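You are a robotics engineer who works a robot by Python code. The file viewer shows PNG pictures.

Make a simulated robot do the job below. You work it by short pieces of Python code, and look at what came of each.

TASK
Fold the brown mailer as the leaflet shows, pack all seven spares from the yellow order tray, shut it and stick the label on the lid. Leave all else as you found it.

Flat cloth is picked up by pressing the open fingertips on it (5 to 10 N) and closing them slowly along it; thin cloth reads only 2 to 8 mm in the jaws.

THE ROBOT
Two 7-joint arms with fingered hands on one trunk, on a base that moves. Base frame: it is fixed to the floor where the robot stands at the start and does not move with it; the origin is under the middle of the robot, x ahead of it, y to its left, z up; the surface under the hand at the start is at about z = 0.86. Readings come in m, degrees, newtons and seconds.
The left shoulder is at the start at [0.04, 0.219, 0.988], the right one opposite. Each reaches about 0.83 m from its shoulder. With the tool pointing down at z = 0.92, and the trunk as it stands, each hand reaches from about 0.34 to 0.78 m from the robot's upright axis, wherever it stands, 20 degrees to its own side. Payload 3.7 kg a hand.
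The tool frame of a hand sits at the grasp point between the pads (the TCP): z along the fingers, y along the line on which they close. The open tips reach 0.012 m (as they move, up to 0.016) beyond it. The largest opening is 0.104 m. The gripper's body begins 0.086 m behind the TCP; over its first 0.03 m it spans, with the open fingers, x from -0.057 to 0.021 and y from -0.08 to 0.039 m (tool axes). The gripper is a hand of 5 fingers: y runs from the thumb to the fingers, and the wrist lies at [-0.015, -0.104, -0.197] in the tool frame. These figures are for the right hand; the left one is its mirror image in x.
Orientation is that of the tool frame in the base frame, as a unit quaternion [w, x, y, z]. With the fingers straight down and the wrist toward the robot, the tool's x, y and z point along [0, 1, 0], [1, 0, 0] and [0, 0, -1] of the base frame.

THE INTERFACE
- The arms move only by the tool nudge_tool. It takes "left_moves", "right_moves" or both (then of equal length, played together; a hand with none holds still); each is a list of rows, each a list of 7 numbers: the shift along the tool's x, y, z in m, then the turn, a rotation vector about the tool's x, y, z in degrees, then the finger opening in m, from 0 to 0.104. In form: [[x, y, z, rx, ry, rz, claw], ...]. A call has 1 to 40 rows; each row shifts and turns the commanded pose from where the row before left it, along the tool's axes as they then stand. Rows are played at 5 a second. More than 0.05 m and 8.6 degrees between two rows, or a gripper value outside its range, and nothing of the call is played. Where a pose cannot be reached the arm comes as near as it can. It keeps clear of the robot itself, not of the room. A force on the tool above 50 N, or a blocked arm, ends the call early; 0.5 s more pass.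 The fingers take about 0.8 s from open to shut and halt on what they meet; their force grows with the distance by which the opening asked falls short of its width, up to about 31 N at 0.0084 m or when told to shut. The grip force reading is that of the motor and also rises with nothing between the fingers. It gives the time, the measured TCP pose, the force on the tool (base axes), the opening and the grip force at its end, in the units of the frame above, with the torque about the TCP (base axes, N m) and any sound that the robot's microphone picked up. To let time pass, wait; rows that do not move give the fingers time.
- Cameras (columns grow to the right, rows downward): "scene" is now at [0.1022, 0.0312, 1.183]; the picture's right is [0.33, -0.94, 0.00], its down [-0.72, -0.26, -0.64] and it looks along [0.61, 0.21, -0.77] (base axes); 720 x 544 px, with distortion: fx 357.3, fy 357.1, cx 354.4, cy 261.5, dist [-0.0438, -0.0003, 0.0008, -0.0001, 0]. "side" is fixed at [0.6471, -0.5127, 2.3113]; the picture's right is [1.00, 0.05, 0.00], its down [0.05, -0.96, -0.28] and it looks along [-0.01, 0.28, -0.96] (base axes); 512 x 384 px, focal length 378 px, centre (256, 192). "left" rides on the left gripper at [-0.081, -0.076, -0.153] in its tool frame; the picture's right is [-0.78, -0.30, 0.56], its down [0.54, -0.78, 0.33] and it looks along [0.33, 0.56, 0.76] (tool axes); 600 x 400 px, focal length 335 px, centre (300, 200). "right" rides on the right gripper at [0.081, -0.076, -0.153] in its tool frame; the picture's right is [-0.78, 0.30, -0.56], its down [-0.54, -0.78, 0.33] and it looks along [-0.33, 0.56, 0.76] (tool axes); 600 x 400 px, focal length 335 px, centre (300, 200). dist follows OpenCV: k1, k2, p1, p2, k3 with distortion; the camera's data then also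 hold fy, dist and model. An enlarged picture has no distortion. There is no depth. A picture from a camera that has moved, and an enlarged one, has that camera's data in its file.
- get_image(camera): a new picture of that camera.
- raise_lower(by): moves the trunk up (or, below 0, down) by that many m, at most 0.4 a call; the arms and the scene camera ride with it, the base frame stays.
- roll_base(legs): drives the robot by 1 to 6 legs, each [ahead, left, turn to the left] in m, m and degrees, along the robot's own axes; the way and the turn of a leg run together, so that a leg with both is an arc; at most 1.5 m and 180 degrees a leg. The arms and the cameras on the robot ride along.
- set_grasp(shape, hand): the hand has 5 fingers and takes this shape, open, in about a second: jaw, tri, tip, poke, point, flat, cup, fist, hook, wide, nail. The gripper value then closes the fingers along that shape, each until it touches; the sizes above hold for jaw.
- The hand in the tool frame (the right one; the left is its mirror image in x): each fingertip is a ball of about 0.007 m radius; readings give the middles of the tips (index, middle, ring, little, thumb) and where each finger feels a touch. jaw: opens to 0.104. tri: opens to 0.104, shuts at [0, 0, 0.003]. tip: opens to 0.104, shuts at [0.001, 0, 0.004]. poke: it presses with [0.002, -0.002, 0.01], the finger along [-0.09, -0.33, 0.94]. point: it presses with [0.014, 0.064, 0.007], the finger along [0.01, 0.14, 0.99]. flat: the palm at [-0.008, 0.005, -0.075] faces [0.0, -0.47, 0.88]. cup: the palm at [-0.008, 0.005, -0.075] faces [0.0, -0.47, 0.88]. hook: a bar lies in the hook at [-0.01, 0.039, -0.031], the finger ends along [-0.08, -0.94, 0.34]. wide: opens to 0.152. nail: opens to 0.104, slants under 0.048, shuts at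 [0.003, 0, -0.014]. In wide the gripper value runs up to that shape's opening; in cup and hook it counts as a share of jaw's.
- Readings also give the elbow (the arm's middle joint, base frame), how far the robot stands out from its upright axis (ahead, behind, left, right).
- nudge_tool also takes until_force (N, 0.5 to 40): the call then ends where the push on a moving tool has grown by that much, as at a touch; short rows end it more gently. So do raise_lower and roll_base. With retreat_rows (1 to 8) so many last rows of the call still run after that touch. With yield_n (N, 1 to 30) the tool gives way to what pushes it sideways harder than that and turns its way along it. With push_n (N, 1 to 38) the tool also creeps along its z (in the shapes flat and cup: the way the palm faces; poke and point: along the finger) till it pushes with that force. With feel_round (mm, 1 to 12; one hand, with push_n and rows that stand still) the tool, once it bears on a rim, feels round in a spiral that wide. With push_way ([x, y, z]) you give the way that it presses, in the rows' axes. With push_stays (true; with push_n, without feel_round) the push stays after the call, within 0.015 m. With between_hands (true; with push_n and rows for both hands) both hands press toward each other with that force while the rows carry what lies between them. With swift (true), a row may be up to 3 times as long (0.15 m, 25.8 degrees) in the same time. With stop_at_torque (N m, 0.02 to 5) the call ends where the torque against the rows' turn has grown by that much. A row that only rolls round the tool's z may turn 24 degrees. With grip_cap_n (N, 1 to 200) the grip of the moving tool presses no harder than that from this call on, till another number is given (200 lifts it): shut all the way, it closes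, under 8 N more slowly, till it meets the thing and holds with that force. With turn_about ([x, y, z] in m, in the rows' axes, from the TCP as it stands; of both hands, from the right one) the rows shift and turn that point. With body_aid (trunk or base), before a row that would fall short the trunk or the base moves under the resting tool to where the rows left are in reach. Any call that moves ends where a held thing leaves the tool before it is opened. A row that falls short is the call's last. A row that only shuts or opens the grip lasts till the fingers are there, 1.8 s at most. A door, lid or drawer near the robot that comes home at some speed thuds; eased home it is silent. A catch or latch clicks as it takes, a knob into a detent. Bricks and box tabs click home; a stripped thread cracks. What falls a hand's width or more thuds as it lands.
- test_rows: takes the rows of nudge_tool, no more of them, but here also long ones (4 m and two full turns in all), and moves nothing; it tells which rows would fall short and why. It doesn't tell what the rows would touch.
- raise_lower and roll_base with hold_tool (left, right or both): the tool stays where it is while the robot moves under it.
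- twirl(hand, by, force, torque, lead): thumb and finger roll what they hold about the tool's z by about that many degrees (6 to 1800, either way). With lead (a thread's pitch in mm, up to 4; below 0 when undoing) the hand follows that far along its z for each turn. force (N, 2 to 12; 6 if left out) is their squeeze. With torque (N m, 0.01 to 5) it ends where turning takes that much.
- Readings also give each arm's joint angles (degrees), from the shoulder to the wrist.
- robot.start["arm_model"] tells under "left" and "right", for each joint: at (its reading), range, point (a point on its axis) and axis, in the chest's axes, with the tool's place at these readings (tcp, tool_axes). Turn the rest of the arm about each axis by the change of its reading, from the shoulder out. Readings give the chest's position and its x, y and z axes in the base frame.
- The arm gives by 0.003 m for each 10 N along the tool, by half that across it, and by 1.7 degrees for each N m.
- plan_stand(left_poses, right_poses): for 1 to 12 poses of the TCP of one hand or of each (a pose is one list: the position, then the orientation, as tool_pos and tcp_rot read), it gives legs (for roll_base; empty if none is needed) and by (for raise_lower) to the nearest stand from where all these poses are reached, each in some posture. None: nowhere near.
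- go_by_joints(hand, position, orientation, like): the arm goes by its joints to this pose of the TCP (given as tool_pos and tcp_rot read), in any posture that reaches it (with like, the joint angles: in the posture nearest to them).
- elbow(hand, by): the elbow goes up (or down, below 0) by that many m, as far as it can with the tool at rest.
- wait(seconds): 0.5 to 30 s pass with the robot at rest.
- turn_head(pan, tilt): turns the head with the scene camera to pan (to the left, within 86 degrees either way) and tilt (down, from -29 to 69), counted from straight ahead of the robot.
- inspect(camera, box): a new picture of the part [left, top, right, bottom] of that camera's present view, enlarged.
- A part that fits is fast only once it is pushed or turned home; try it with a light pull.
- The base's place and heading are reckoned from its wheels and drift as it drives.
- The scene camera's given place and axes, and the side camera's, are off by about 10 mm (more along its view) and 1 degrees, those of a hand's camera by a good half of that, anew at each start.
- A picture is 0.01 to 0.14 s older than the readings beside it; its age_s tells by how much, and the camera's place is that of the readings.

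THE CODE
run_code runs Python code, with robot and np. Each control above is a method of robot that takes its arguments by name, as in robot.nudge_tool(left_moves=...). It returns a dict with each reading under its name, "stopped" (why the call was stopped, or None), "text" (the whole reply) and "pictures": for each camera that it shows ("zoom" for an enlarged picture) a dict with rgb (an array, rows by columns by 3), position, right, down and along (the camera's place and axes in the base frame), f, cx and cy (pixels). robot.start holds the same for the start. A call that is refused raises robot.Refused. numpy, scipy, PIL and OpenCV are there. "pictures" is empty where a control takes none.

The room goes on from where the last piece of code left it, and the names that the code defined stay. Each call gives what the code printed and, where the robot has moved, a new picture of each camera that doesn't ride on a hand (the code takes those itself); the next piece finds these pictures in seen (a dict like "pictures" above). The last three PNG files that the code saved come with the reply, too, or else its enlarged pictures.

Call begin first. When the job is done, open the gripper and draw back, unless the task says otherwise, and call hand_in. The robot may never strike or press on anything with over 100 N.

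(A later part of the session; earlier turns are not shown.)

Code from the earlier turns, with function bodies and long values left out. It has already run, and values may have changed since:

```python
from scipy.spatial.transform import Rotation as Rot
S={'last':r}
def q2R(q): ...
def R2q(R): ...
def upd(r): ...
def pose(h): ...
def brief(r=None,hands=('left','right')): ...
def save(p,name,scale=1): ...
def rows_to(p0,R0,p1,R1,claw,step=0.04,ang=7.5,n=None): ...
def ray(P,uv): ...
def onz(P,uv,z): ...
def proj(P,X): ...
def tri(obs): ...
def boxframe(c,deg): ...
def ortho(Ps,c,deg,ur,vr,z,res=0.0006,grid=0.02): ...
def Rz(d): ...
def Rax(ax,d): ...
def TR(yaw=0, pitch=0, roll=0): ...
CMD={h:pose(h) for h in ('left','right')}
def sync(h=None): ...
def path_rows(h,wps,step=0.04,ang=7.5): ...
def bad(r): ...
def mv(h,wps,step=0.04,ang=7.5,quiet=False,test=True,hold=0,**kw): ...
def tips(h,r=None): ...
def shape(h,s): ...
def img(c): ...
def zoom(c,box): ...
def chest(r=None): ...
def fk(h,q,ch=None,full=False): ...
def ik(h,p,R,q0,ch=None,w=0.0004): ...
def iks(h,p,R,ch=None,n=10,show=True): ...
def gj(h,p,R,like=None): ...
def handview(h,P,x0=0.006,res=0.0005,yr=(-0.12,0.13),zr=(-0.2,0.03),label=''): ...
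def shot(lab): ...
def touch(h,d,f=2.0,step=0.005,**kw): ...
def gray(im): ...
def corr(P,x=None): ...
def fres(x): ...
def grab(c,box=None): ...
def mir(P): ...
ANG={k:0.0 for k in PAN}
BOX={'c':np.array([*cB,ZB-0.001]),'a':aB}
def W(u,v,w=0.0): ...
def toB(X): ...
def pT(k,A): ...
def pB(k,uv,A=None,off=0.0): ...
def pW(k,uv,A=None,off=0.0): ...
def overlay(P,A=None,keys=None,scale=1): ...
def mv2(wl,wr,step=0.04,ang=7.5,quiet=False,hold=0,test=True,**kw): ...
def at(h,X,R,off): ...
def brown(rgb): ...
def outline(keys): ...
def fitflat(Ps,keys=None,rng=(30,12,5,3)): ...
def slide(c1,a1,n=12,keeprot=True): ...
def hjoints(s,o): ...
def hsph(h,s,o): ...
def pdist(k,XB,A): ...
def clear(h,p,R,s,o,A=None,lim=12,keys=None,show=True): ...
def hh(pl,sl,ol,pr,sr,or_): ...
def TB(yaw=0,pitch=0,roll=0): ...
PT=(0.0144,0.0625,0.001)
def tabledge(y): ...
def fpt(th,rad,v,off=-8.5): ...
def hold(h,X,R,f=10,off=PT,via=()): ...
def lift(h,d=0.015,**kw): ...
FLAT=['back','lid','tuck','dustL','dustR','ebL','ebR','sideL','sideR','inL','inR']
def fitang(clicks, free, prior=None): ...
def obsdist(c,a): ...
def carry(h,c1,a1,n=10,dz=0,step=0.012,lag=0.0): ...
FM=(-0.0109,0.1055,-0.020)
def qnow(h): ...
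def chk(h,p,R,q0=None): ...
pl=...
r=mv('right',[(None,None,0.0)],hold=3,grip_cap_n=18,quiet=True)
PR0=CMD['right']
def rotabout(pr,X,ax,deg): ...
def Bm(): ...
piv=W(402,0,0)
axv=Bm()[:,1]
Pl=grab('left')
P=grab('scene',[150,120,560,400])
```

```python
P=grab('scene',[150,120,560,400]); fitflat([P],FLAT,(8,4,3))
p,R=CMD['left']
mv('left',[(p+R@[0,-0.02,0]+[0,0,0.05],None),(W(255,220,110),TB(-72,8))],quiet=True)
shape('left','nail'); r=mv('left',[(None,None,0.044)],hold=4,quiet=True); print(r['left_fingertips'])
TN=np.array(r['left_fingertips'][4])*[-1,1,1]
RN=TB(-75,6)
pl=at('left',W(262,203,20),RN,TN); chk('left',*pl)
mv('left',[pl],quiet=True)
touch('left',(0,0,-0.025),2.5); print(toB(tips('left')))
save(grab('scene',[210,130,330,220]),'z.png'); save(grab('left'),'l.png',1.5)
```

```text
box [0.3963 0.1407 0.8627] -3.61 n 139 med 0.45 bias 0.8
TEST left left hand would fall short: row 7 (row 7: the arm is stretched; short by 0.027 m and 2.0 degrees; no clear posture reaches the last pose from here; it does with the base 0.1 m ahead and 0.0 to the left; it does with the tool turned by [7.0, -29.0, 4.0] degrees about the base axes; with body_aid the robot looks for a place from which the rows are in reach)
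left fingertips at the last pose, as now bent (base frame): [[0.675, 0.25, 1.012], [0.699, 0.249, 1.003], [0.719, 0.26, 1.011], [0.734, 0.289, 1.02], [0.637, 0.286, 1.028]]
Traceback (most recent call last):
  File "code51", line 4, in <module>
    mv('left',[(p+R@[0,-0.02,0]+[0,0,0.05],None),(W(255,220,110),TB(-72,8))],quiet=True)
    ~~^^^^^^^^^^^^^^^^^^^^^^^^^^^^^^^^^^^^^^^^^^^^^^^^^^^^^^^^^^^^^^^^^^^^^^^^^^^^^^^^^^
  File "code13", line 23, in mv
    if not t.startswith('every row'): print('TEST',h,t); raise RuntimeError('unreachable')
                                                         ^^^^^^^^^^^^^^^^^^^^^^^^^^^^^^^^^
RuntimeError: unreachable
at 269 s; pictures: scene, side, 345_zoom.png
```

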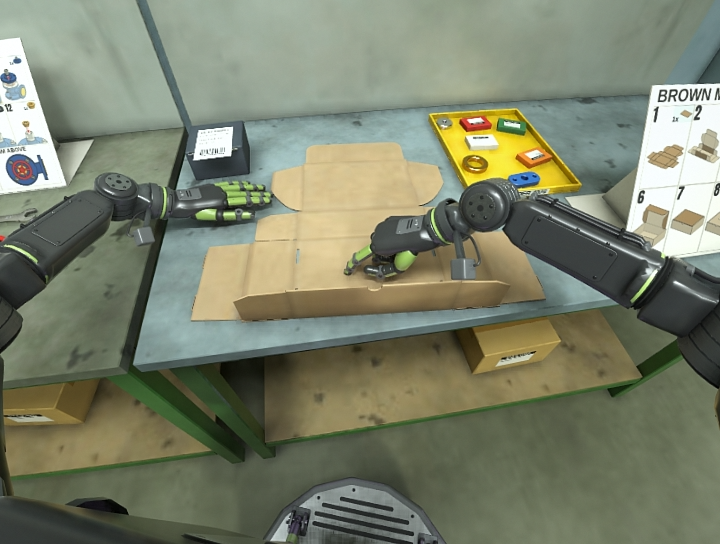

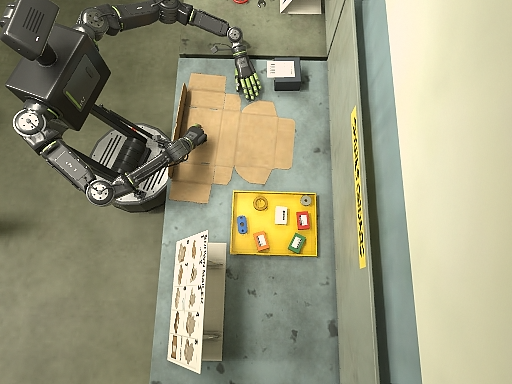

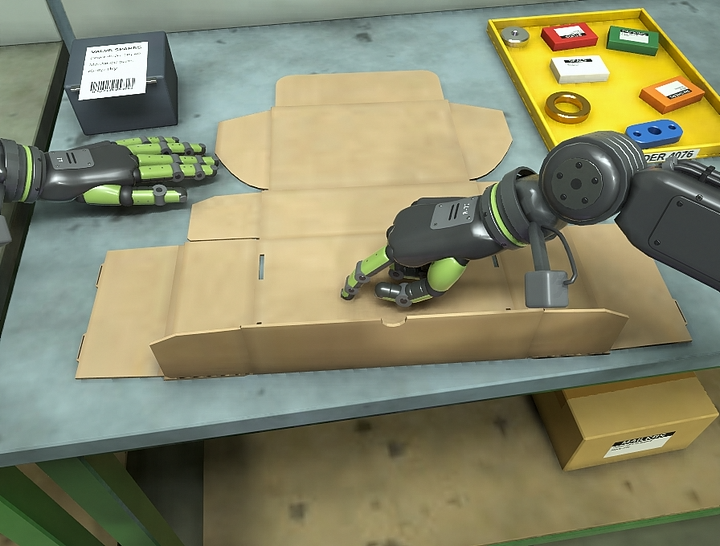

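```python
ft_=np.array([0,0.777,0.63]); ft_/=np.linalg.norm(ft_); nt_=np.array([0,-ft_[2],ft_[1]])
def FRm(f,n):
    f=np.array(f,float);f/=np.linalg.norm(f); n=np.array(n,float); n=n-f*(n@f); n/=np.linalg.norm(n)
    return np.c_[f,n,np.cross(f,n)]@np.c_[ft_,nt_,np.cross(ft_,nt_)].T
def FR(h,yaw,slope,sup):
    y,s=np.radians(yaw+BOX['a']),np.radians(slope); f=np.array([np.cos(y)*np.cos(s),np.sin(y)*np.cos(s),-np.sin(s)])
    return Rax(f,sup*(1 if h=='right' else -1))@FRm(f,[0,0,-1])
q=qnow('left'); wp=[]
p,R=CMD['left']; wp.append((p+R@[0,-0.02,0]+[0,0,0.04],R))
for sup in (0,45,90,135,180):
    w=at('left',W(200,230,130),FR('left',-65,20,sup),FM); wp.append(w); q=chk('left',*w,q)
w=at('left',W(250,203,10),FR('left',-70,22,180),FM); q=chk('left',*w,q); clear('left',*w,'flat',0)
C,Rr,Nn=hsph('left','flat',0); X=w[0]+C@w[1].T; m=(X[:,1]+Rr>0.36)&(X[:,1]-Rr<0.49); print('max x',(X[m,0]+Rr[m]).max())
mv('left',wp)
```

```text
left [ 46.  57. -26.  66. 107. -72. -61.] err 0.000 margin 43 elbow [0.233 0.634 1.043] wrist [0.521 0.598 1.092]
left [ 45.  54. -21.  64. 111. -81. -20.] err 0.000 margin 34 elbow [0.235 0.626 1.034] wrist [0.523 0.6   1.088]
left [ 42.  51. -13.  65. 116. -84.  24.] err 0.000 margin 31 elbow [0.235 0.615 1.017] wrist [0.521 0.601 1.083]
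left [ 39.  45.  -2.  66. 113. -82.  70.] err 0.000 margin 33 elbow [0.236 0.595 0.995] wrist [0.516 0.601 1.08 ]
left [ 38.  42.   3.  68. 108. -73. 116.] err 0.000 margin 42 elbow [0.235 0.585 0.984] wrist [0.512 0.598 1.082]
left [ 63.  29.  11.  12.  86. -86.  79.] err 0.005 margin 10 elbow [0.307 0.504 1.047] wrist [0.582 0.573 0.971]
{'dustL': ('mid3', 8.4), 'table': ('mid3', 4.0)}
max x 0.702455528658476
t 275.0 stopped: None
  left [0.6055, 0.394, 1.0945] y [ 0.19 -0.49 -0.85] z [ 0.31 -0.8   0.52] F [0.1, -0.1, 0.6] open 0.0 gf 0.1 J [45.4, 60.6, -32.1, 69.1, 142.7, -56.4, 103.2] el [0.2222, 0.6518, 1.0516]
  > right_touch: [[0.0172, 0.065, 0.0051], -, -, -, -]
  > left joints allow a turn about the tool's z of: [170.0, -40.0]
at 275 s; pictures: scene, side
```

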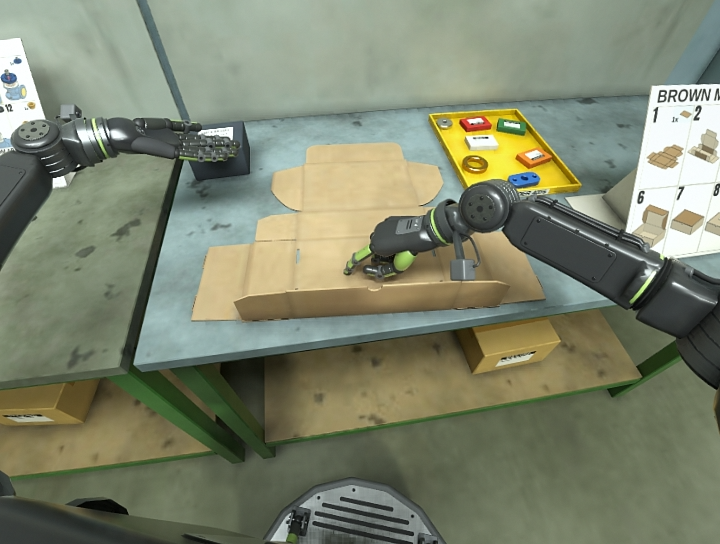

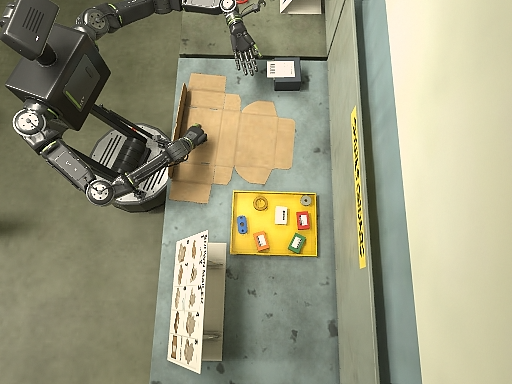

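```python
print(S['last']['left_fingertips'])
RS=FR('left',-60,24,180)
w=at('left',W(218,197,22),RS,FM); q=chk('left',*w); clear('left',*w,'flat',0,lim=25)
C,Rr,Nn=hsph('left','flat',0); X=w[0]+C@w[1].T; m=(X[:,1]+Rr>0.36)&(X[:,1]-Rr<0.49); print('max x',(X[m,0]+Rr[m]).max())
mv('left',[at('left',W(210,205,70),RS,FM),w],quiet=True)
touch('left',(0,0,-0.025),2.0); print(toB(tips('left')))
save(grab('scene',[210,140,310,215]),'z.png')
```

```text
[[-0.0121, 0.0969, -0.0258], [0.0112, 0.1031, -0.0149], [0.0333, 0.0984, -0.0242], [0.0547, 0.0756, -0.0368], [-0.0408, 0.0559, -0.0468]]
left [ 32.  40.  -7.  66. 109. -59. 108.] err 0.000 margin 55 elbow [0.22  0.575 0.959] wrist [0.51  0.549 0.991]
{'dustL': ('mid3', 18.2), 'table': ('mid3', 16.0)}
max x 0.6595988438255767
[[231.3043 213.8849   5.1135]
 [217.3602 191.4027   4.6085]
 [193.0084 189.4086   4.5593]
 [163.6839 197.4879  19.0974]
 [237.5336 260.6508  31.9432]]
at 278 s; pictures: scene, side, z.png
```

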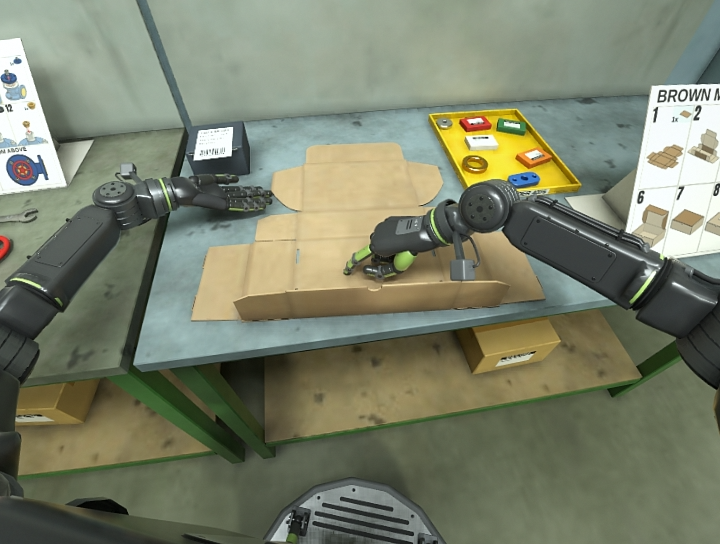

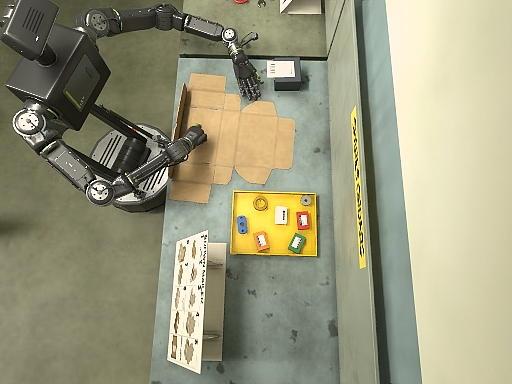

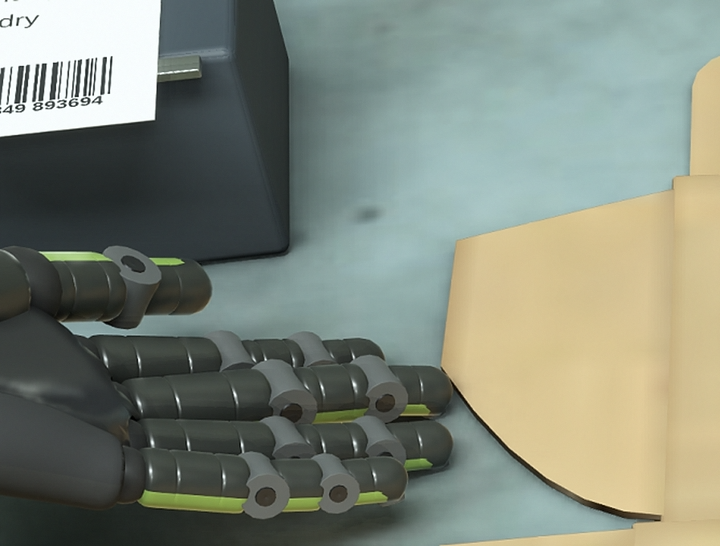

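```python
hd=Bm()@np.array([np.cos(np.radians(-60)),np.sin(np.radians(-60)),0])
r=mv('left',[(CMD['left'][0]+hd*0.014,None)],step=0.002,until_force=5); print(toB(tips('left')))
save(grab('scene',[210,140,310,215]),'z.png')
```

```text
t 279.4 stopped: stopped in row 5 (left hand): the force on the tool changed by as much as was asked; the commanded pose now lies on the row's line, as far along as the tool got
  left [0.6227, 0.3473, 0.9692] y [ 0.2  -0.41 -0.89] z [ 0.4  -0.79  0.46] F [-0.8, 1.4, 4.8] open 0.0 gf 0.2 J [38.2, 49.6, -33.1, 63.8, 137.0, -46.8, 94.7] el [0.2281, 0.6115, 0.9988]
  > left_touch: [-, [0.0095, 0.1106, -0.0227], -, -, -]
  > right_touch: [[0.0145, 0.0636, 0.0047], -, -, -, -]
  > left joints allow a turn about the tool's z of: [130.0, -30.0]
  > stopped in row 5 (left hand): the force on the tool changed by as much as was asked; the commanded pose now lies on the row's line, as far along as the tool got
[[234.2293 207.5902   8.6122]
 [219.7017 187.9513   4.0045]
 [195.9776 183.0447   8.0679]
 [166.6058 191.1301  22.5069]
 [240.3155 254.473   35.2703]]
at 279 s; pictures: scene, side, z.png
```

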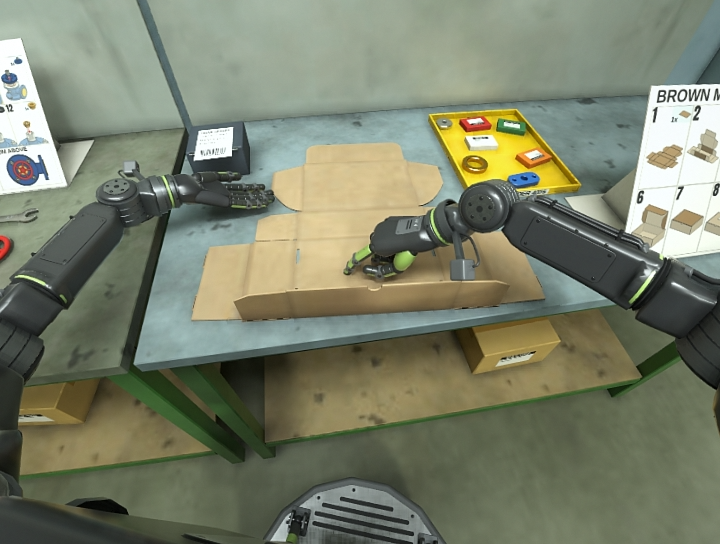

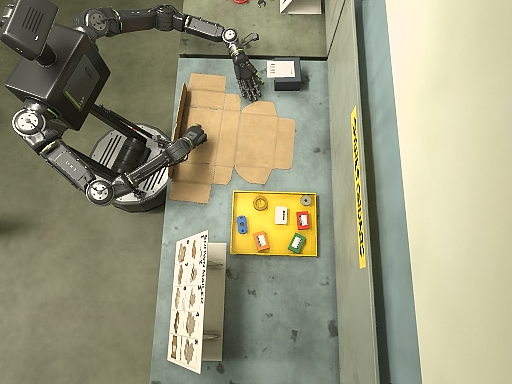

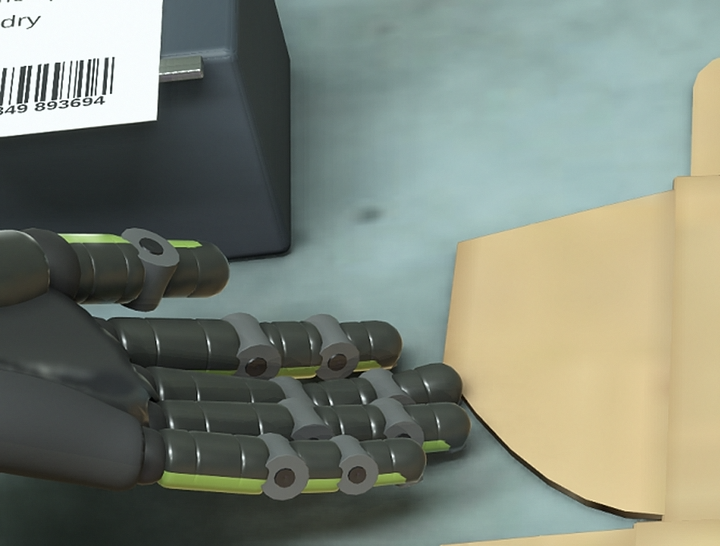

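```python
p,R=CMD['left']; print(S['last']['left_fingertips'])
way=[float(x) for x in R.T@hd]
r=mv('left',[(p+[0,0,0.008],None)],step=0.002,push_n=3,push_way=way); print(toB(tips('left')))
a=grab('scene',[210,140,310,215])
p,R=CMD['left']
r=mv('left',[(p+[0,0,0.010],None)],step=0.002,push_n=2,push_way=way); print(toB(tips('left')))
save(np.vstack([a['rgb'],grab('scene',[210,140,310,215])['rgb']]),'z.png')
```

```text
[[-0.0121, 0.0969, -0.0258], [0.0103, 0.1055, -0.0193], [0.0333, 0.0984, -0.0242], [0.0547, 0.0756, -0.0368], [-0.0408, 0.0559, -0.0468]]
t 280.6 stopped: None
  left [0.624, 0.3471, 0.9732] y [ 0.2  -0.41 -0.89] z [ 0.4  -0.8   0.46] F [-0.4, 0.5, 2.7] open 0.0 gf 0.1 J [38.6, 50.0, -33.5, 64.6, 136.5, -46.5, 96.0] el [0.227, 0.6115, 1.0011]
  > left_touch: [-, [0.0103, 0.115, -0.0199], -, -, -]
  > right_touch: [[0.015, 0.0638, 0.0057], -, -, -, -]
  > left joints allow a turn about the tool's z of: [140.0, -40.0]
[[235.222  207.5359  12.5354]
 [221.0635 188.3932   4.0159]
 [196.9468 183.025   12.09  ]
 [167.6275 191.1244  26.6275]
 [241.4333 254.3908  39.2137]]
t 282.0 stopped: None
  left [0.626, 0.3441, 0.9823] y [ 0.2  -0.41 -0.89] z [ 0.4  -0.8   0.46] F [-0.1, -0.2, 0.3] open 0.0 gf 0.1 J [39.6, 50.5, -33.9, 65.5, 135.8, -46.0, 97.7] el [0.2283, 0.6122, 1.0051]
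  > right_touch: [[0.0158, 0.0651, 0.0044], -, -, -, -]
  > left joints allow a turn about the tool's z of: [140.0, -40.0]
[[237.4492 204.9932  21.6024]
 [223.5412 185.4887  15.4884]
 [199.2187 180.4144  21.0774]
 [169.8819 188.418   35.6326]
 [243.5704 251.7807  48.4194]]
at 282 s; pictures: scene, side, z.png
```

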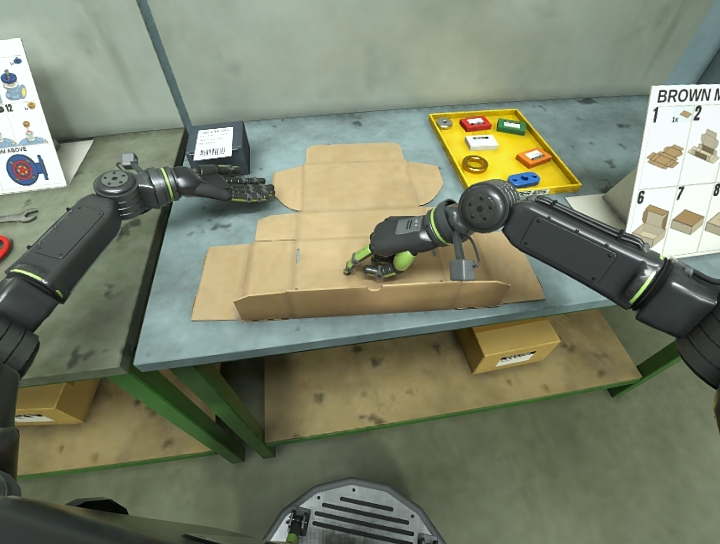

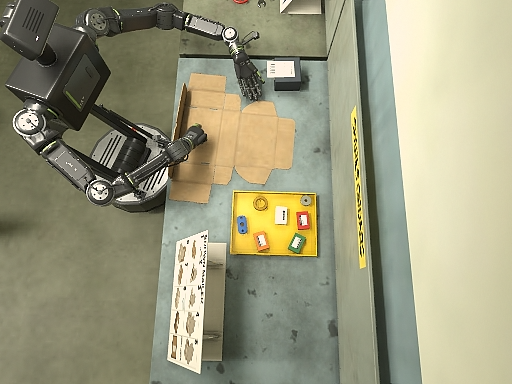

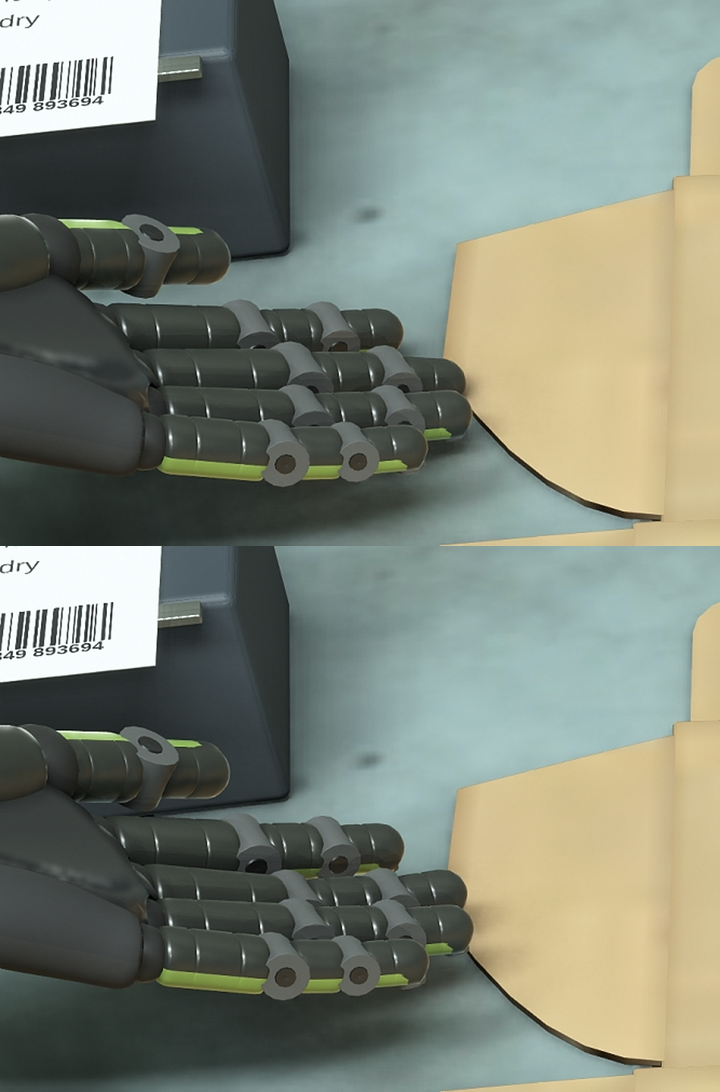

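```python
mv('left',[at('left',W(200,245,40),FR('left',-62,20,180),FM)],quiet=True)
lift('right',0.12); 
mv('right',[(W(-85,0,150),TB(0))],quiet=True)
shape('right','jaw')
P=grab('scene',[150,120,560,400]); fitflat([P],FLAT,(8,4,3))
mv('right',[(W(-85,0,140),TB(0),0.06),(W(-85,0,45),TB(0),0.06)],quiet=True)
r=mv('right',[(None,None,0.0)],hold=3,grip_cap_n=25,quiet=True); print(toB(tips('right')))
PR0=CMD['right']; piv=W(402,0,0); axv=Bm()[:,1]
mv('right',[rotabout(PR0,piv,axv,d) for d in (2,4,6,8,10,12,14,16)],step=0.01,hold=3)
P=grab('scene',[140,110,380,310]); Ps=grab('side',[200,70,290,140]); save(P,'a.png'); save(Ps,'b.png'); Pl=grab('left'); save(Pl,'l.png')
```

```text
box [0.3962 0.1404 0.8627] -3.7 n 104 med 0.26 bias 1.04
[[-85.8408   7.1214  31.8413]
 [-83.9503 -10.2061  33.8093]
 [-84.8616 -25.8325  36.053 ]
 [-47.6089 -41.3991  48.4081]
 [-96.804    0.3094  32.7868]]
t 296.5 stopped: None
  right [0.3447, 0.1496, 1.0322] y [ 0.95 -0.07 -0.29] z [-0.29 -0.02 -0.96] F [-0.4, -0.3, -1.6] open 0.0001 gf 25.0 J [98.0, 10.0, -82.0, 94.0, 78.8, -93.5, 68.4] el [0.167, -0.1169, 1.2038]
  > right_touch: [[0.0071, -0.0007, 0.0045], [-0.011, -0.0024, 0.003], [-0.0271, -0.0038, -0.0001], -, [0.0001, -0.0044, 0.0025]]
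  > right joints allow a turn about the tool's z of: [80.0, -130.0]
at 297 s; pictures: scene, side, a.png, b.png, l.png
```

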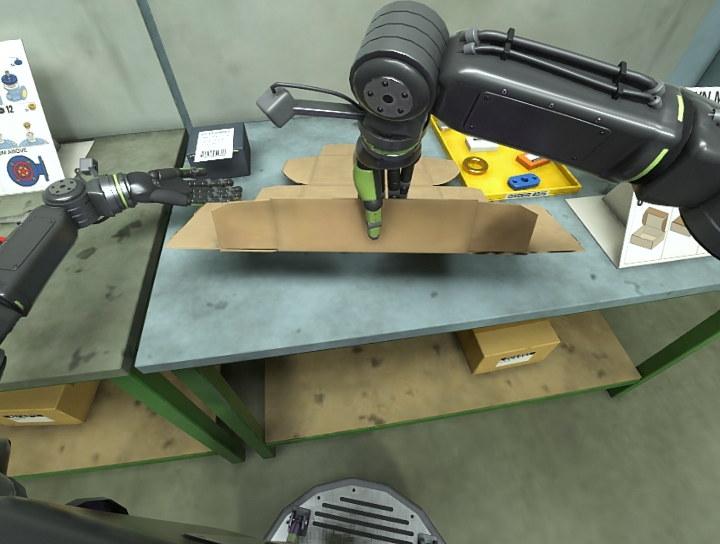

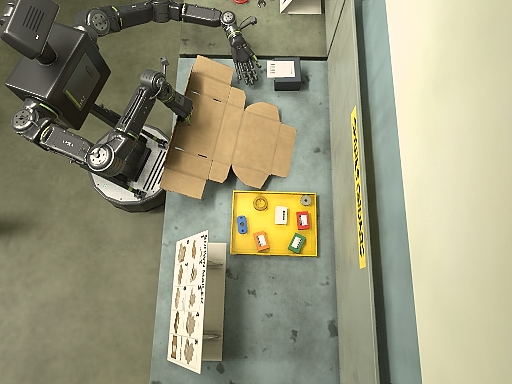

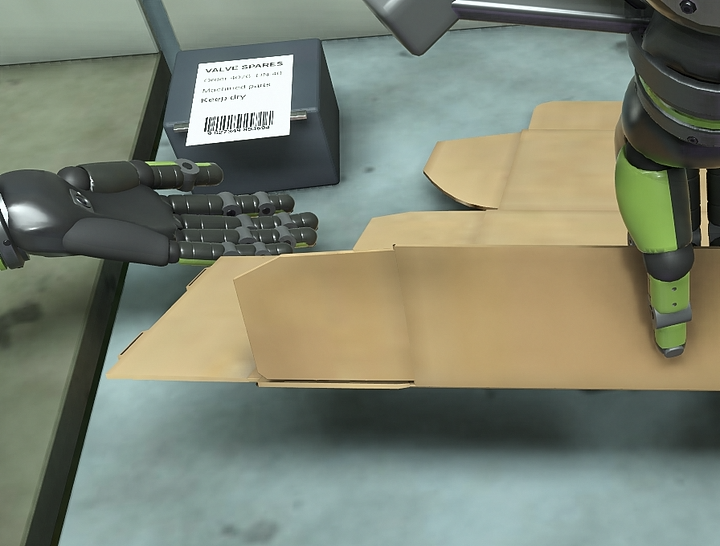

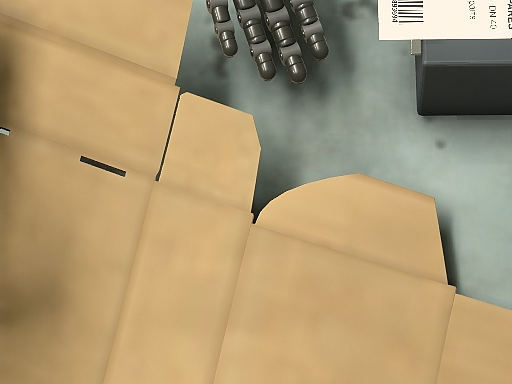

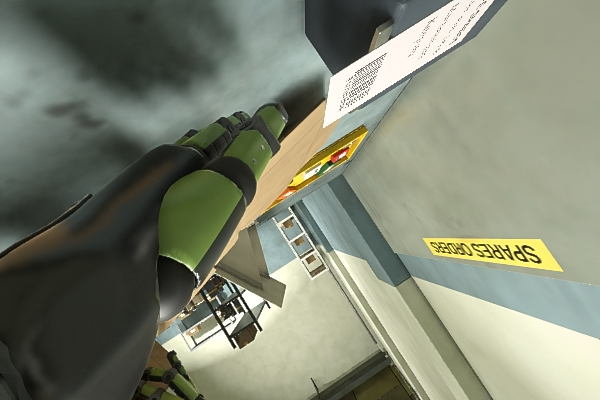

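```python
_mv=mv
def resync(h,r):
    p,R=pose(h); free=(h+'_touch') not in r['text'] and np.linalg.norm(r[h+'_contact_force'])<2.0
    dp=np.linalg.norm(p-CMD[h][0]); da=np.degrees(Rot.from_matrix(R.T@CMD[h][1]).magnitude())
    if free and (dp>0.0028 or da>1.1): print('resync',h,round(dp*1000,1),round(da,1)); sync(h); return True
def mv(h,wps,fix=True,**kw):
    r=_mv(h,wps,**kw)
    if not bad(r) and 'push_n' not in kw and 'until_force' not in kw:
        tgt=CMD[h]
        if resync(h,r) and fix: r=_mv(h,[tgt],quiet=True,hold=1)
    return r
print(CMD['right'][0],pose('right')[0])
sync('right'); p,R=CMD['right']
mv('right',[rotabout((p,R),p,[0,0,1],d) for d in (3,6,9,11)],hold=3,quiet=True)
P=grab('scene',[140,110,380,310]); Ps=grab('side',[200,70,290,140]); save(P,'a.png'); save(Ps,'b.png')
```

```text
[0.3426 0.1439 1.0402] [0.3447 0.1496 1.0322]
at 298 s; pictures: scene, side, a.png, b.png
```

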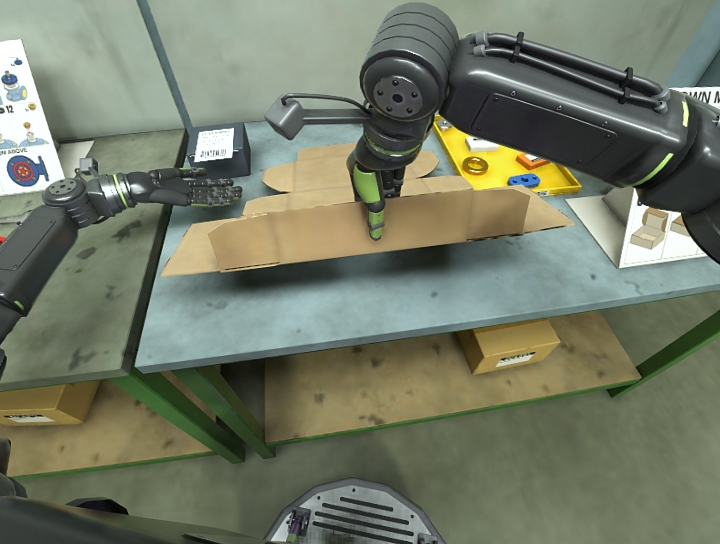

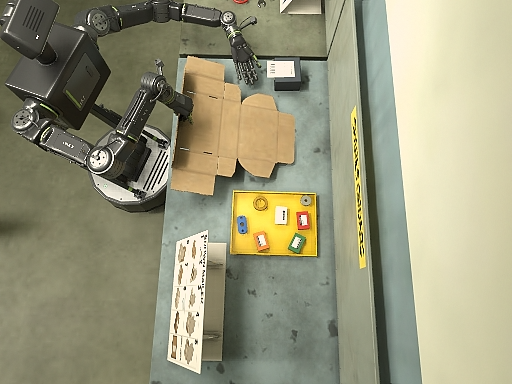

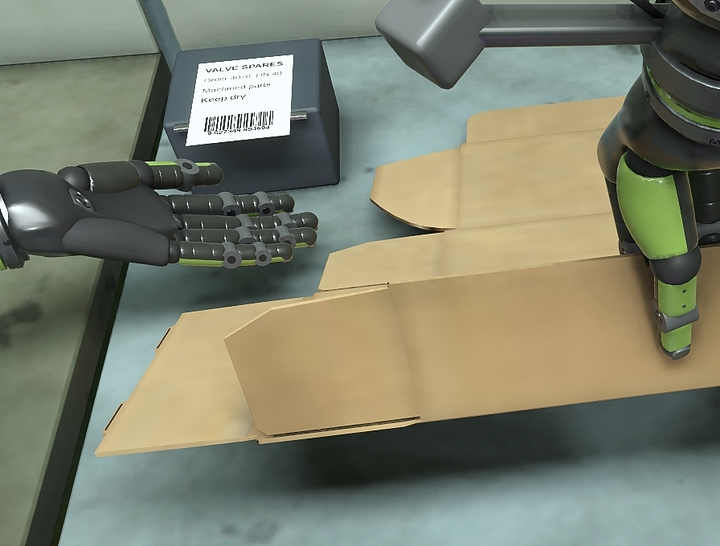

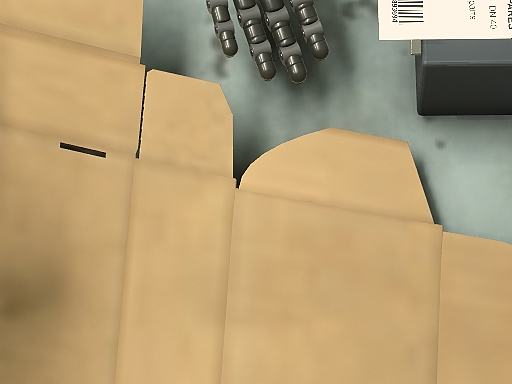

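```python
for nm,a,b in [('d298',(376,167),(407,142)),('d236',(370,199),(331,128)),('ear145',(329,253),(220,84)),('lidcorner',(460,143),(442,225)),('gap',(441,229),(238,188))]:
    X,e=tri([(P,a),(Ps,b)]); print(nm,toB(X),e)
print(toB(tips('left')))
```

```text
d298 [292.4316 208.405   18.9512] [0.0003, 0.0003]
d236 [232.0507 205.23    33.399 ] [0.0002, 0.0002]
ear145 [143.6179 220.8157  56.378 ] [0.0001, 0.0001]
lidcorner [326.1846 140.364   15.6824] [0.0002, 0.0002]
gap [167.874  140.4153  50.7606] [0.004, 0.004]
[[215.4568 266.0873  43.8856]
 [200.9672 246.8632  38.2534]
 [176.2925 243.0281  43.2558]
 [146.8579 252.8854  56.4086]
 [222.623  313.8709  68.6054]]
at 298 s; pictures: none, as the robot has not moved
```

```python
FU=(-0.0112,0.1031,-0.0149)
w1=at('left',W(208,225,14),FR('left',-66,13,180),FU); w2=at('left',W(228,152,13),FR('left',-66,13,180),FU); w3=at('left',W(228,150,50),FR('left',-66,2,180),FU)
for w in (w1,w2,w3): chk('left',*w); clear('left',*w,'flat',0,keys=['base'],lim=30)
mv('left',[w1,w2],step=0.012,hold=1)
mv('left',[w3],step=0.01,ang=3,hold=1)
save(grab('scene',[140,110,380,310]),'a.png')
```

```text
left [ 36.  31.  13.  45. 107. -82.  89.] err 0.000 margin 33 elbow [0.236 0.537 0.954] wrist [0.521 0.605 0.928]
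{'table': ('mid3', 3.0)}
left [ 39.  24.  11.  47. 102. -76.  90.] err 0.000 margin 39 elbow [0.245 0.497 0.947] wrist [0.536 0.531 0.927]
{'table': ('mid3', 2.0)}
left [ 40.  21.  18.  44. 106. -80.  85.] err 0.000 margin 35 elbow [0.247 0.483 0.945] wrist [0.534 0.533 0.911]
{'table': ('wrist', 4.6)}
t 301.7 stopped: None
  left [0.6266, 0.3313, 0.9644] y [ 0.21 -0.58 -0.79] z [ 0.27 -0.74  0.62] F [-0.3, 0.2, -0.2] open 0.0 gf 0.0 J [40.5, 36.8, -22.3, 46.0, 136.6, -63.9, 81.8] el [0.2453, 0.5529, 0.9758]
  > right_touch: [[0.0062, -0.0001, 0.0048], [-0.0097, -0.0024, 0.0019], [-0.0265, -0.0052, -0.0007], -, [0.0003, -0.0041, 0.0025]]
  > left joints allow a turn about the tool's z of: [110.0, -10.0]
t 303.2 stopped: None
  left [0.6206, 0.3453, 0.9903] y [ 0.26 -0.71 -0.66] z [ 0.23 -0.62  0.75] F [0.0, -0.3, -0.8] open 0.0 gf 0.0 J [38.9, 33.3, -13.6, 43.7, 140.0, -69.4, 77.9] el [0.2431, 0.5366, 0.9628]
  > left_touch: [[-0.0132, 0.0937, -0.0205], -, -, -, -]
  > right_touch: [[0.0065, 0.0006, 0.0048], [-0.0105, -0.0021, 0.0015], [-0.0254, -0.004, -0.0004], -, [0.0001, -0.0035, 0.0032]]
  > left joints allow a turn about the tool's z of: [110.0, -10.0]
at 303 s; pictures: scene, side, a.png
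```

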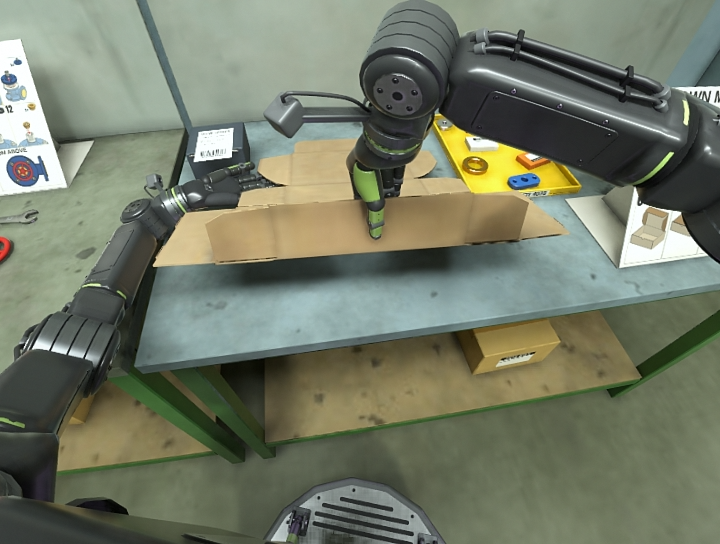

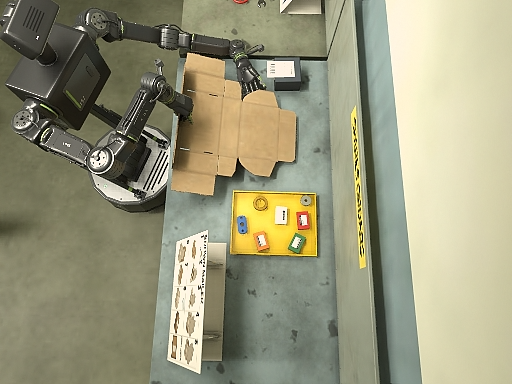

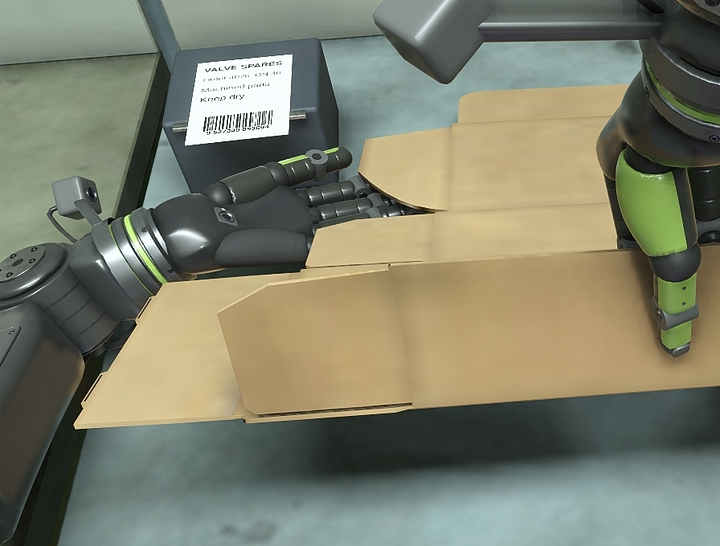

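```python
mv('left',[at('left',W(232,148,66),FR('left',-66,3,180),FU)],step=0.008,quiet=True)
PR1=CMD['right']; pv=W(232,0,75)
wps=[rotabout(PR1,pv,axv,-d) for d in (3,6,9,12,15,18,20,21.5)]
print([toB(w[0]).round(0) for w in wps])
mv('right',wps,step=0.012,hold=2)
save(grab('scene',[150,120,560,400]),'a.png')
```

```text
[array([-57.,   6., 155.]), array([-60.,   6., 139.]), array([-63.,   6., 124.]), array([-65.,   6., 108.]), array([-67.,   6.,  93.]), array([-67.,   6.,  77.]), array([-67.,   6.,  67.]), array([-67.,   6.,  59.])]
t 307.6 stopped: None
  right [0.3307, 0.1514, 0.9186] y [0.99 0.11 0.08] z [ 0.09 -0.1  -0.99] F [0.0, 0.1, 0.0] open 0.0001 gf 25.5 J [86.9, 15.6, -96.9, 116.8, 41.7, -82.5, 80.8] el [0.1566, -0.1466, 1.141]
  > right_touch: [[0.0058, 0.0002, 0.0038], [-0.0102, -0.0032, 0.0035], [-0.0259, -0.0052, 0.0], -, [0.0001, -0.0043, 0.0033]]
  > right joints allow a turn about the tool's z of: [100.0, -220.0]
at 308 s; pictures: scene, side, a.png
```

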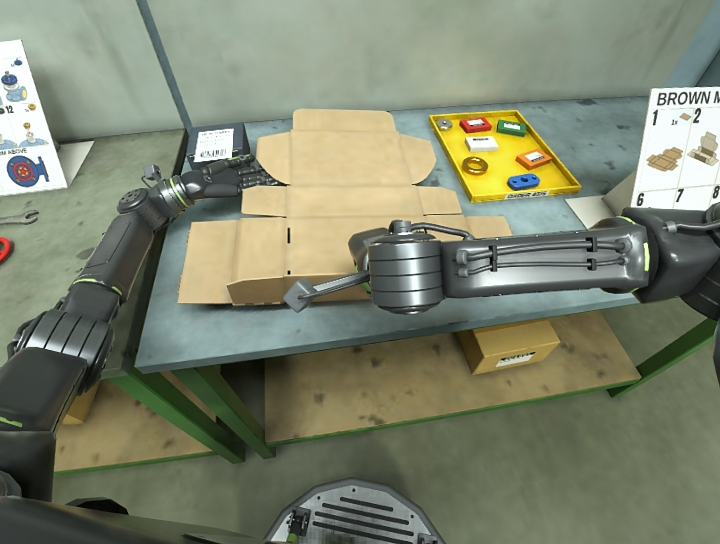

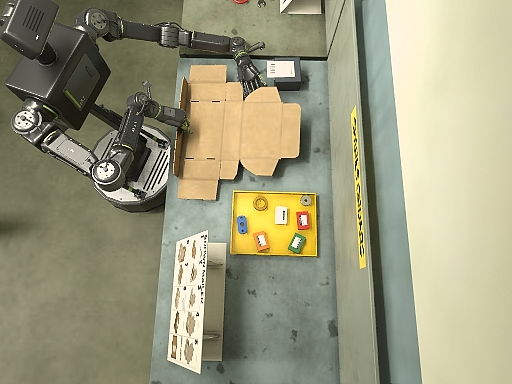

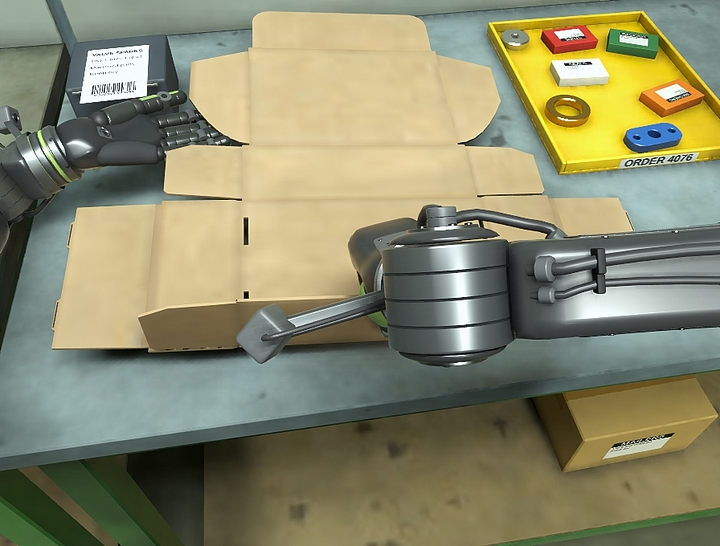

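```python
touch('right',(0,0,-0.02),2.5)
mv('right',[(None,None,0.06)],hold=2,quiet=True,fix=False); lift('right',0.10)
shape('right','point')
mv('right',[at('right',W(10,0,150),TB(70,5),PT)],quiet=True)
save(grab('scene',[150,90,560,400]),'a.png')
```

```text
resync right 3.2 0.6
at 317 s; pictures: scene, side, a.png
```

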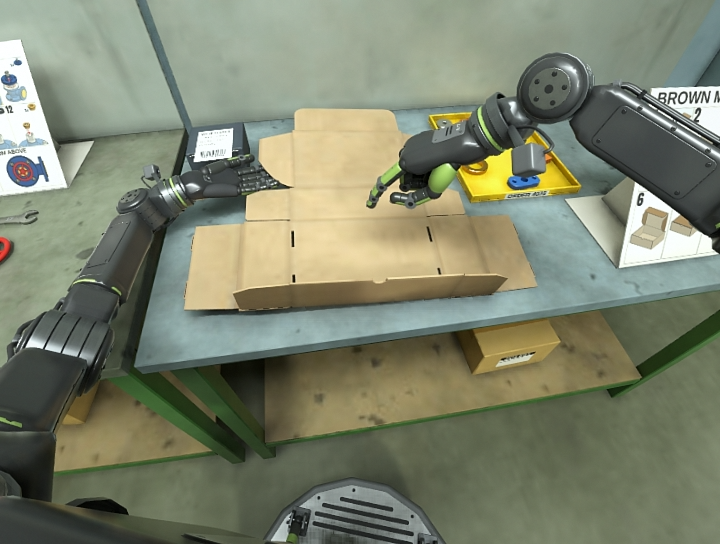

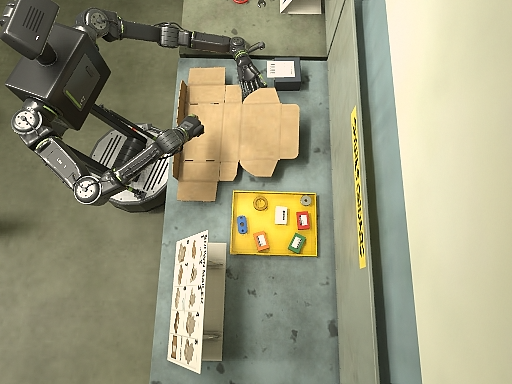

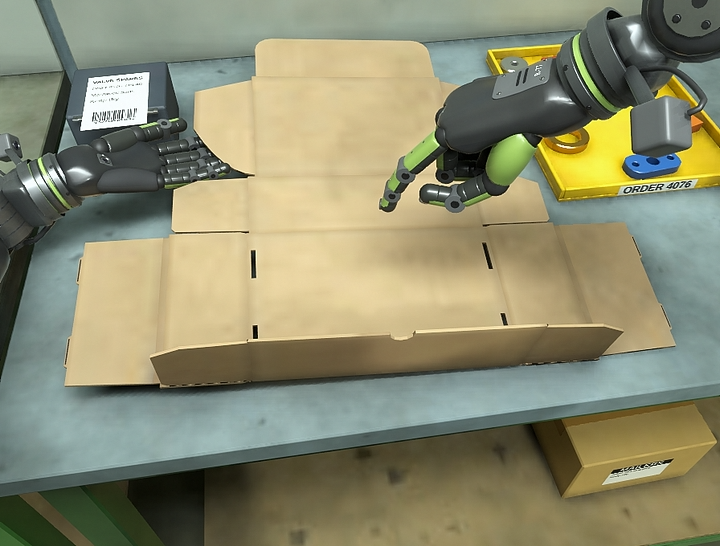

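```python
mv('right',[at('right',W(15,20,45),TB(70,5),PT)],quiet=True)
mv('right',[at('right',W(15,20,9),TB(70,5),PT)],step=0.004,quiet=True)
r=mv('right',[CMD['right']],hold=6,push_n=14,push_stays=True,test=False); brief(r,('left',)); print(toB(tips('right'))[0])
P=grab('scene',[150,90,560,400]); BOX['c']=W(28,0,0); fitflat([P],['sideL','sideR','inL','inR'],(20,8,3)); ANG['back']=28; save(overlay(P),'a.png')
print(toB(tips('left')))
```

```text
t 322.1 stopped: None
  right [0.4047, 0.098, 0.8643] y [0.41 0.91 0.11] z [ 0.05  0.1  -0.99] F [0.5, -2.4, 8.9] open 0.0959 gf 0.1 J [72.1, 24.4, -82.2, 79.4, 99.6, -50.5, -39.5] el [0.115, -0.1796, 1.0703]
  > left_touch: [-, -, [0.0349, 0.0771, -0.0358], -, -]
  > right_touch: [[0.0129, 0.0645, 0.0042], -, -, -, -]
  > right joints allow a turn about the tool's z of: [210.0, -70.0]
t 322.1 stopped: None
  left [0.625, 0.3405, 1.0059] y [ 0.25 -0.69 -0.68] z [ 0.23 -0.64  0.74] F [-0.6, 0.8, -4.3] open 0.0003 gf 0.1 J [39.5, 34.7, -14.7, 47.1, 138.9, -66.8, 81.2] el [0.2441, 0.5415, 0.9713]
  > left_touch: [-, -, [0.0349, 0.0771, -0.0358], -, -]
  > right_touch: [[0.0129, 0.0645, 0.0042], -, -, -, -]
  > right joints allow a turn about the tool's z of: [210.0, -70.0]
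[20.1019 22.0011  8.2011]
Traceback (most recent call last):
  File "code62", line 5, in <module>
    P=grab('scene',[150,90,560,400]); BOX['c']=W(28,0,0); fitflat([P],['sideL','sideR','inL','inR'],(20,8,3)); ANG['back']=28; save(overlay(P),'a.png')
                                                          ~~~~~~~^^^^^^^^^^^^^^^^^^^^^^^^^^^^^^^^^^^^^^^^^^^^
  File "code27", line 37, in fitflat
    s=least_squares(f,[*(BOX['c'][:2]*1000),BOX['a'],0],loss='cauchy',f_scale=max(1,rg/6))
  File "code27", line 36, in f
    R=Rz(x[2])[:2,:2]; return (((X*1000-x[:2])@R-Q)*N).sum(1)-x[3]
                                 ~~~~~~^~~~~~
ValueError: operands could not be broadcast together with shapes (0,) (2,)
at 322 s; pictures: scene, side, 421_zoom.png
```

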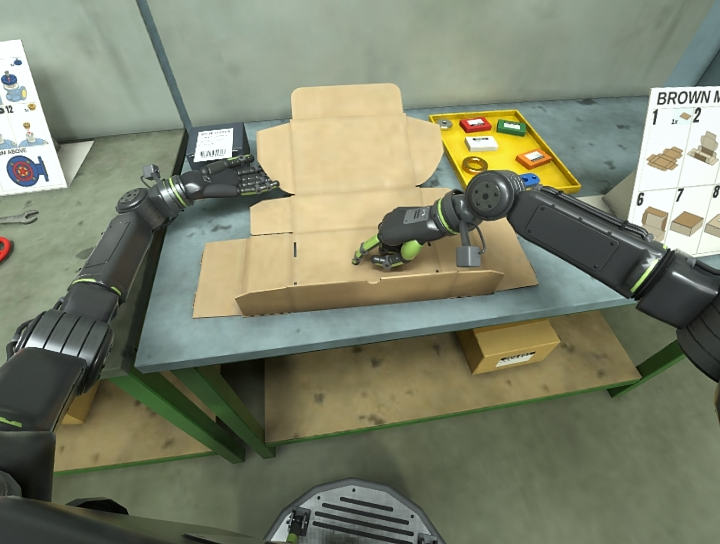

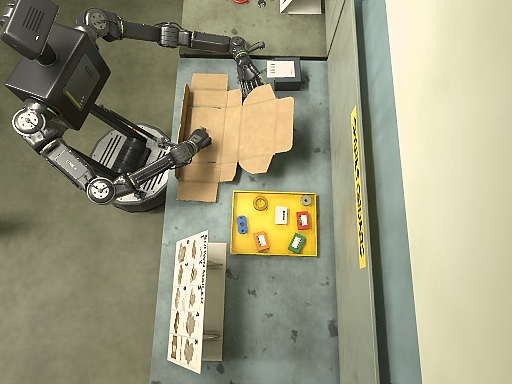

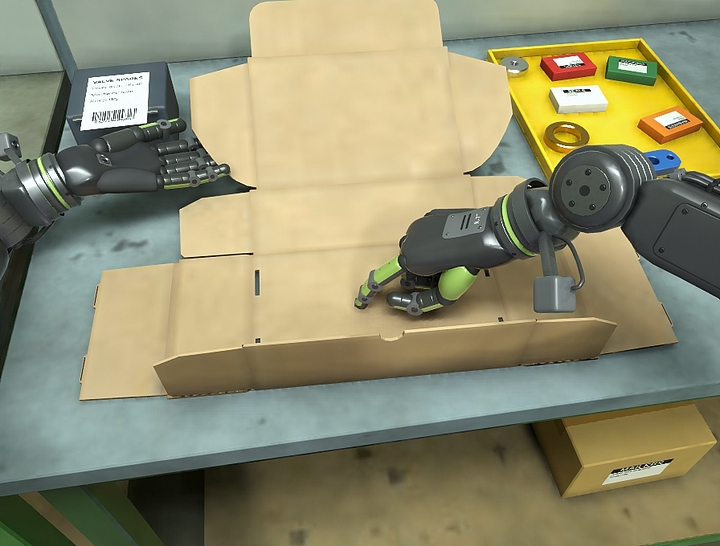

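```python
print(BOX)
BOX['c']=np.array([0.42,0.145,0.8627]); BOX['a']=-2
fitang([(P,'inL',(-79,294),(81,400)),(P,'inL',(79,294),(102,270)),(P,'inR',(-79,-294),(677,341)),(P,'sideL',(86,210),(180,262))],['x','y','a'])
ANG['back']=35
fitang([(P,'lid',(329,121),(247,57)),(P,'lid',(329,-121),(446,47)),(P,'back',(163,129),(249,191)),(P,'dustL',(298,190),(190,79)),(P,'ebL',(145,209),(180,209)),(P,'dustR',(298,-190),(505,67))],['back','lid','dustL','ebL'])
save(overlay(P),'a.png'); save(grab('scene',[220,140,310,210]),'z.png'); save(grab('side',[225,65,285,110]),'z2.png'); print(toB(tips('left')))
```

```text
{'c': array([0.4202, 0.1412, 0.8627]), 'a': np.float64(-1.2050520838746634), 'T': array([[1., 0., 0.],
       [0., 1., 0.],
       [0., 0., 1.]])}
{'x': 418.8, 'y': 143.3, 'a': -1.3} res mm [3.  5.7 4.  2.5]
{'back': 30.6, 'lid': -0.1, 'dustL': 13.6, 'ebL': 7.4} res mm [1.8 0.7 1.2 2.7 2.1 0.9]
[[232.5675 156.3132  60.5343]
 [216.7309 137.5411  56.2143]
 [192.3831 138.5355  60.2698]
 [161.5475 153.6309  65.9436]
 [243.3866 207.8984  71.0326]]
at 322 s; pictures: a.png, z.png, z2.png
```

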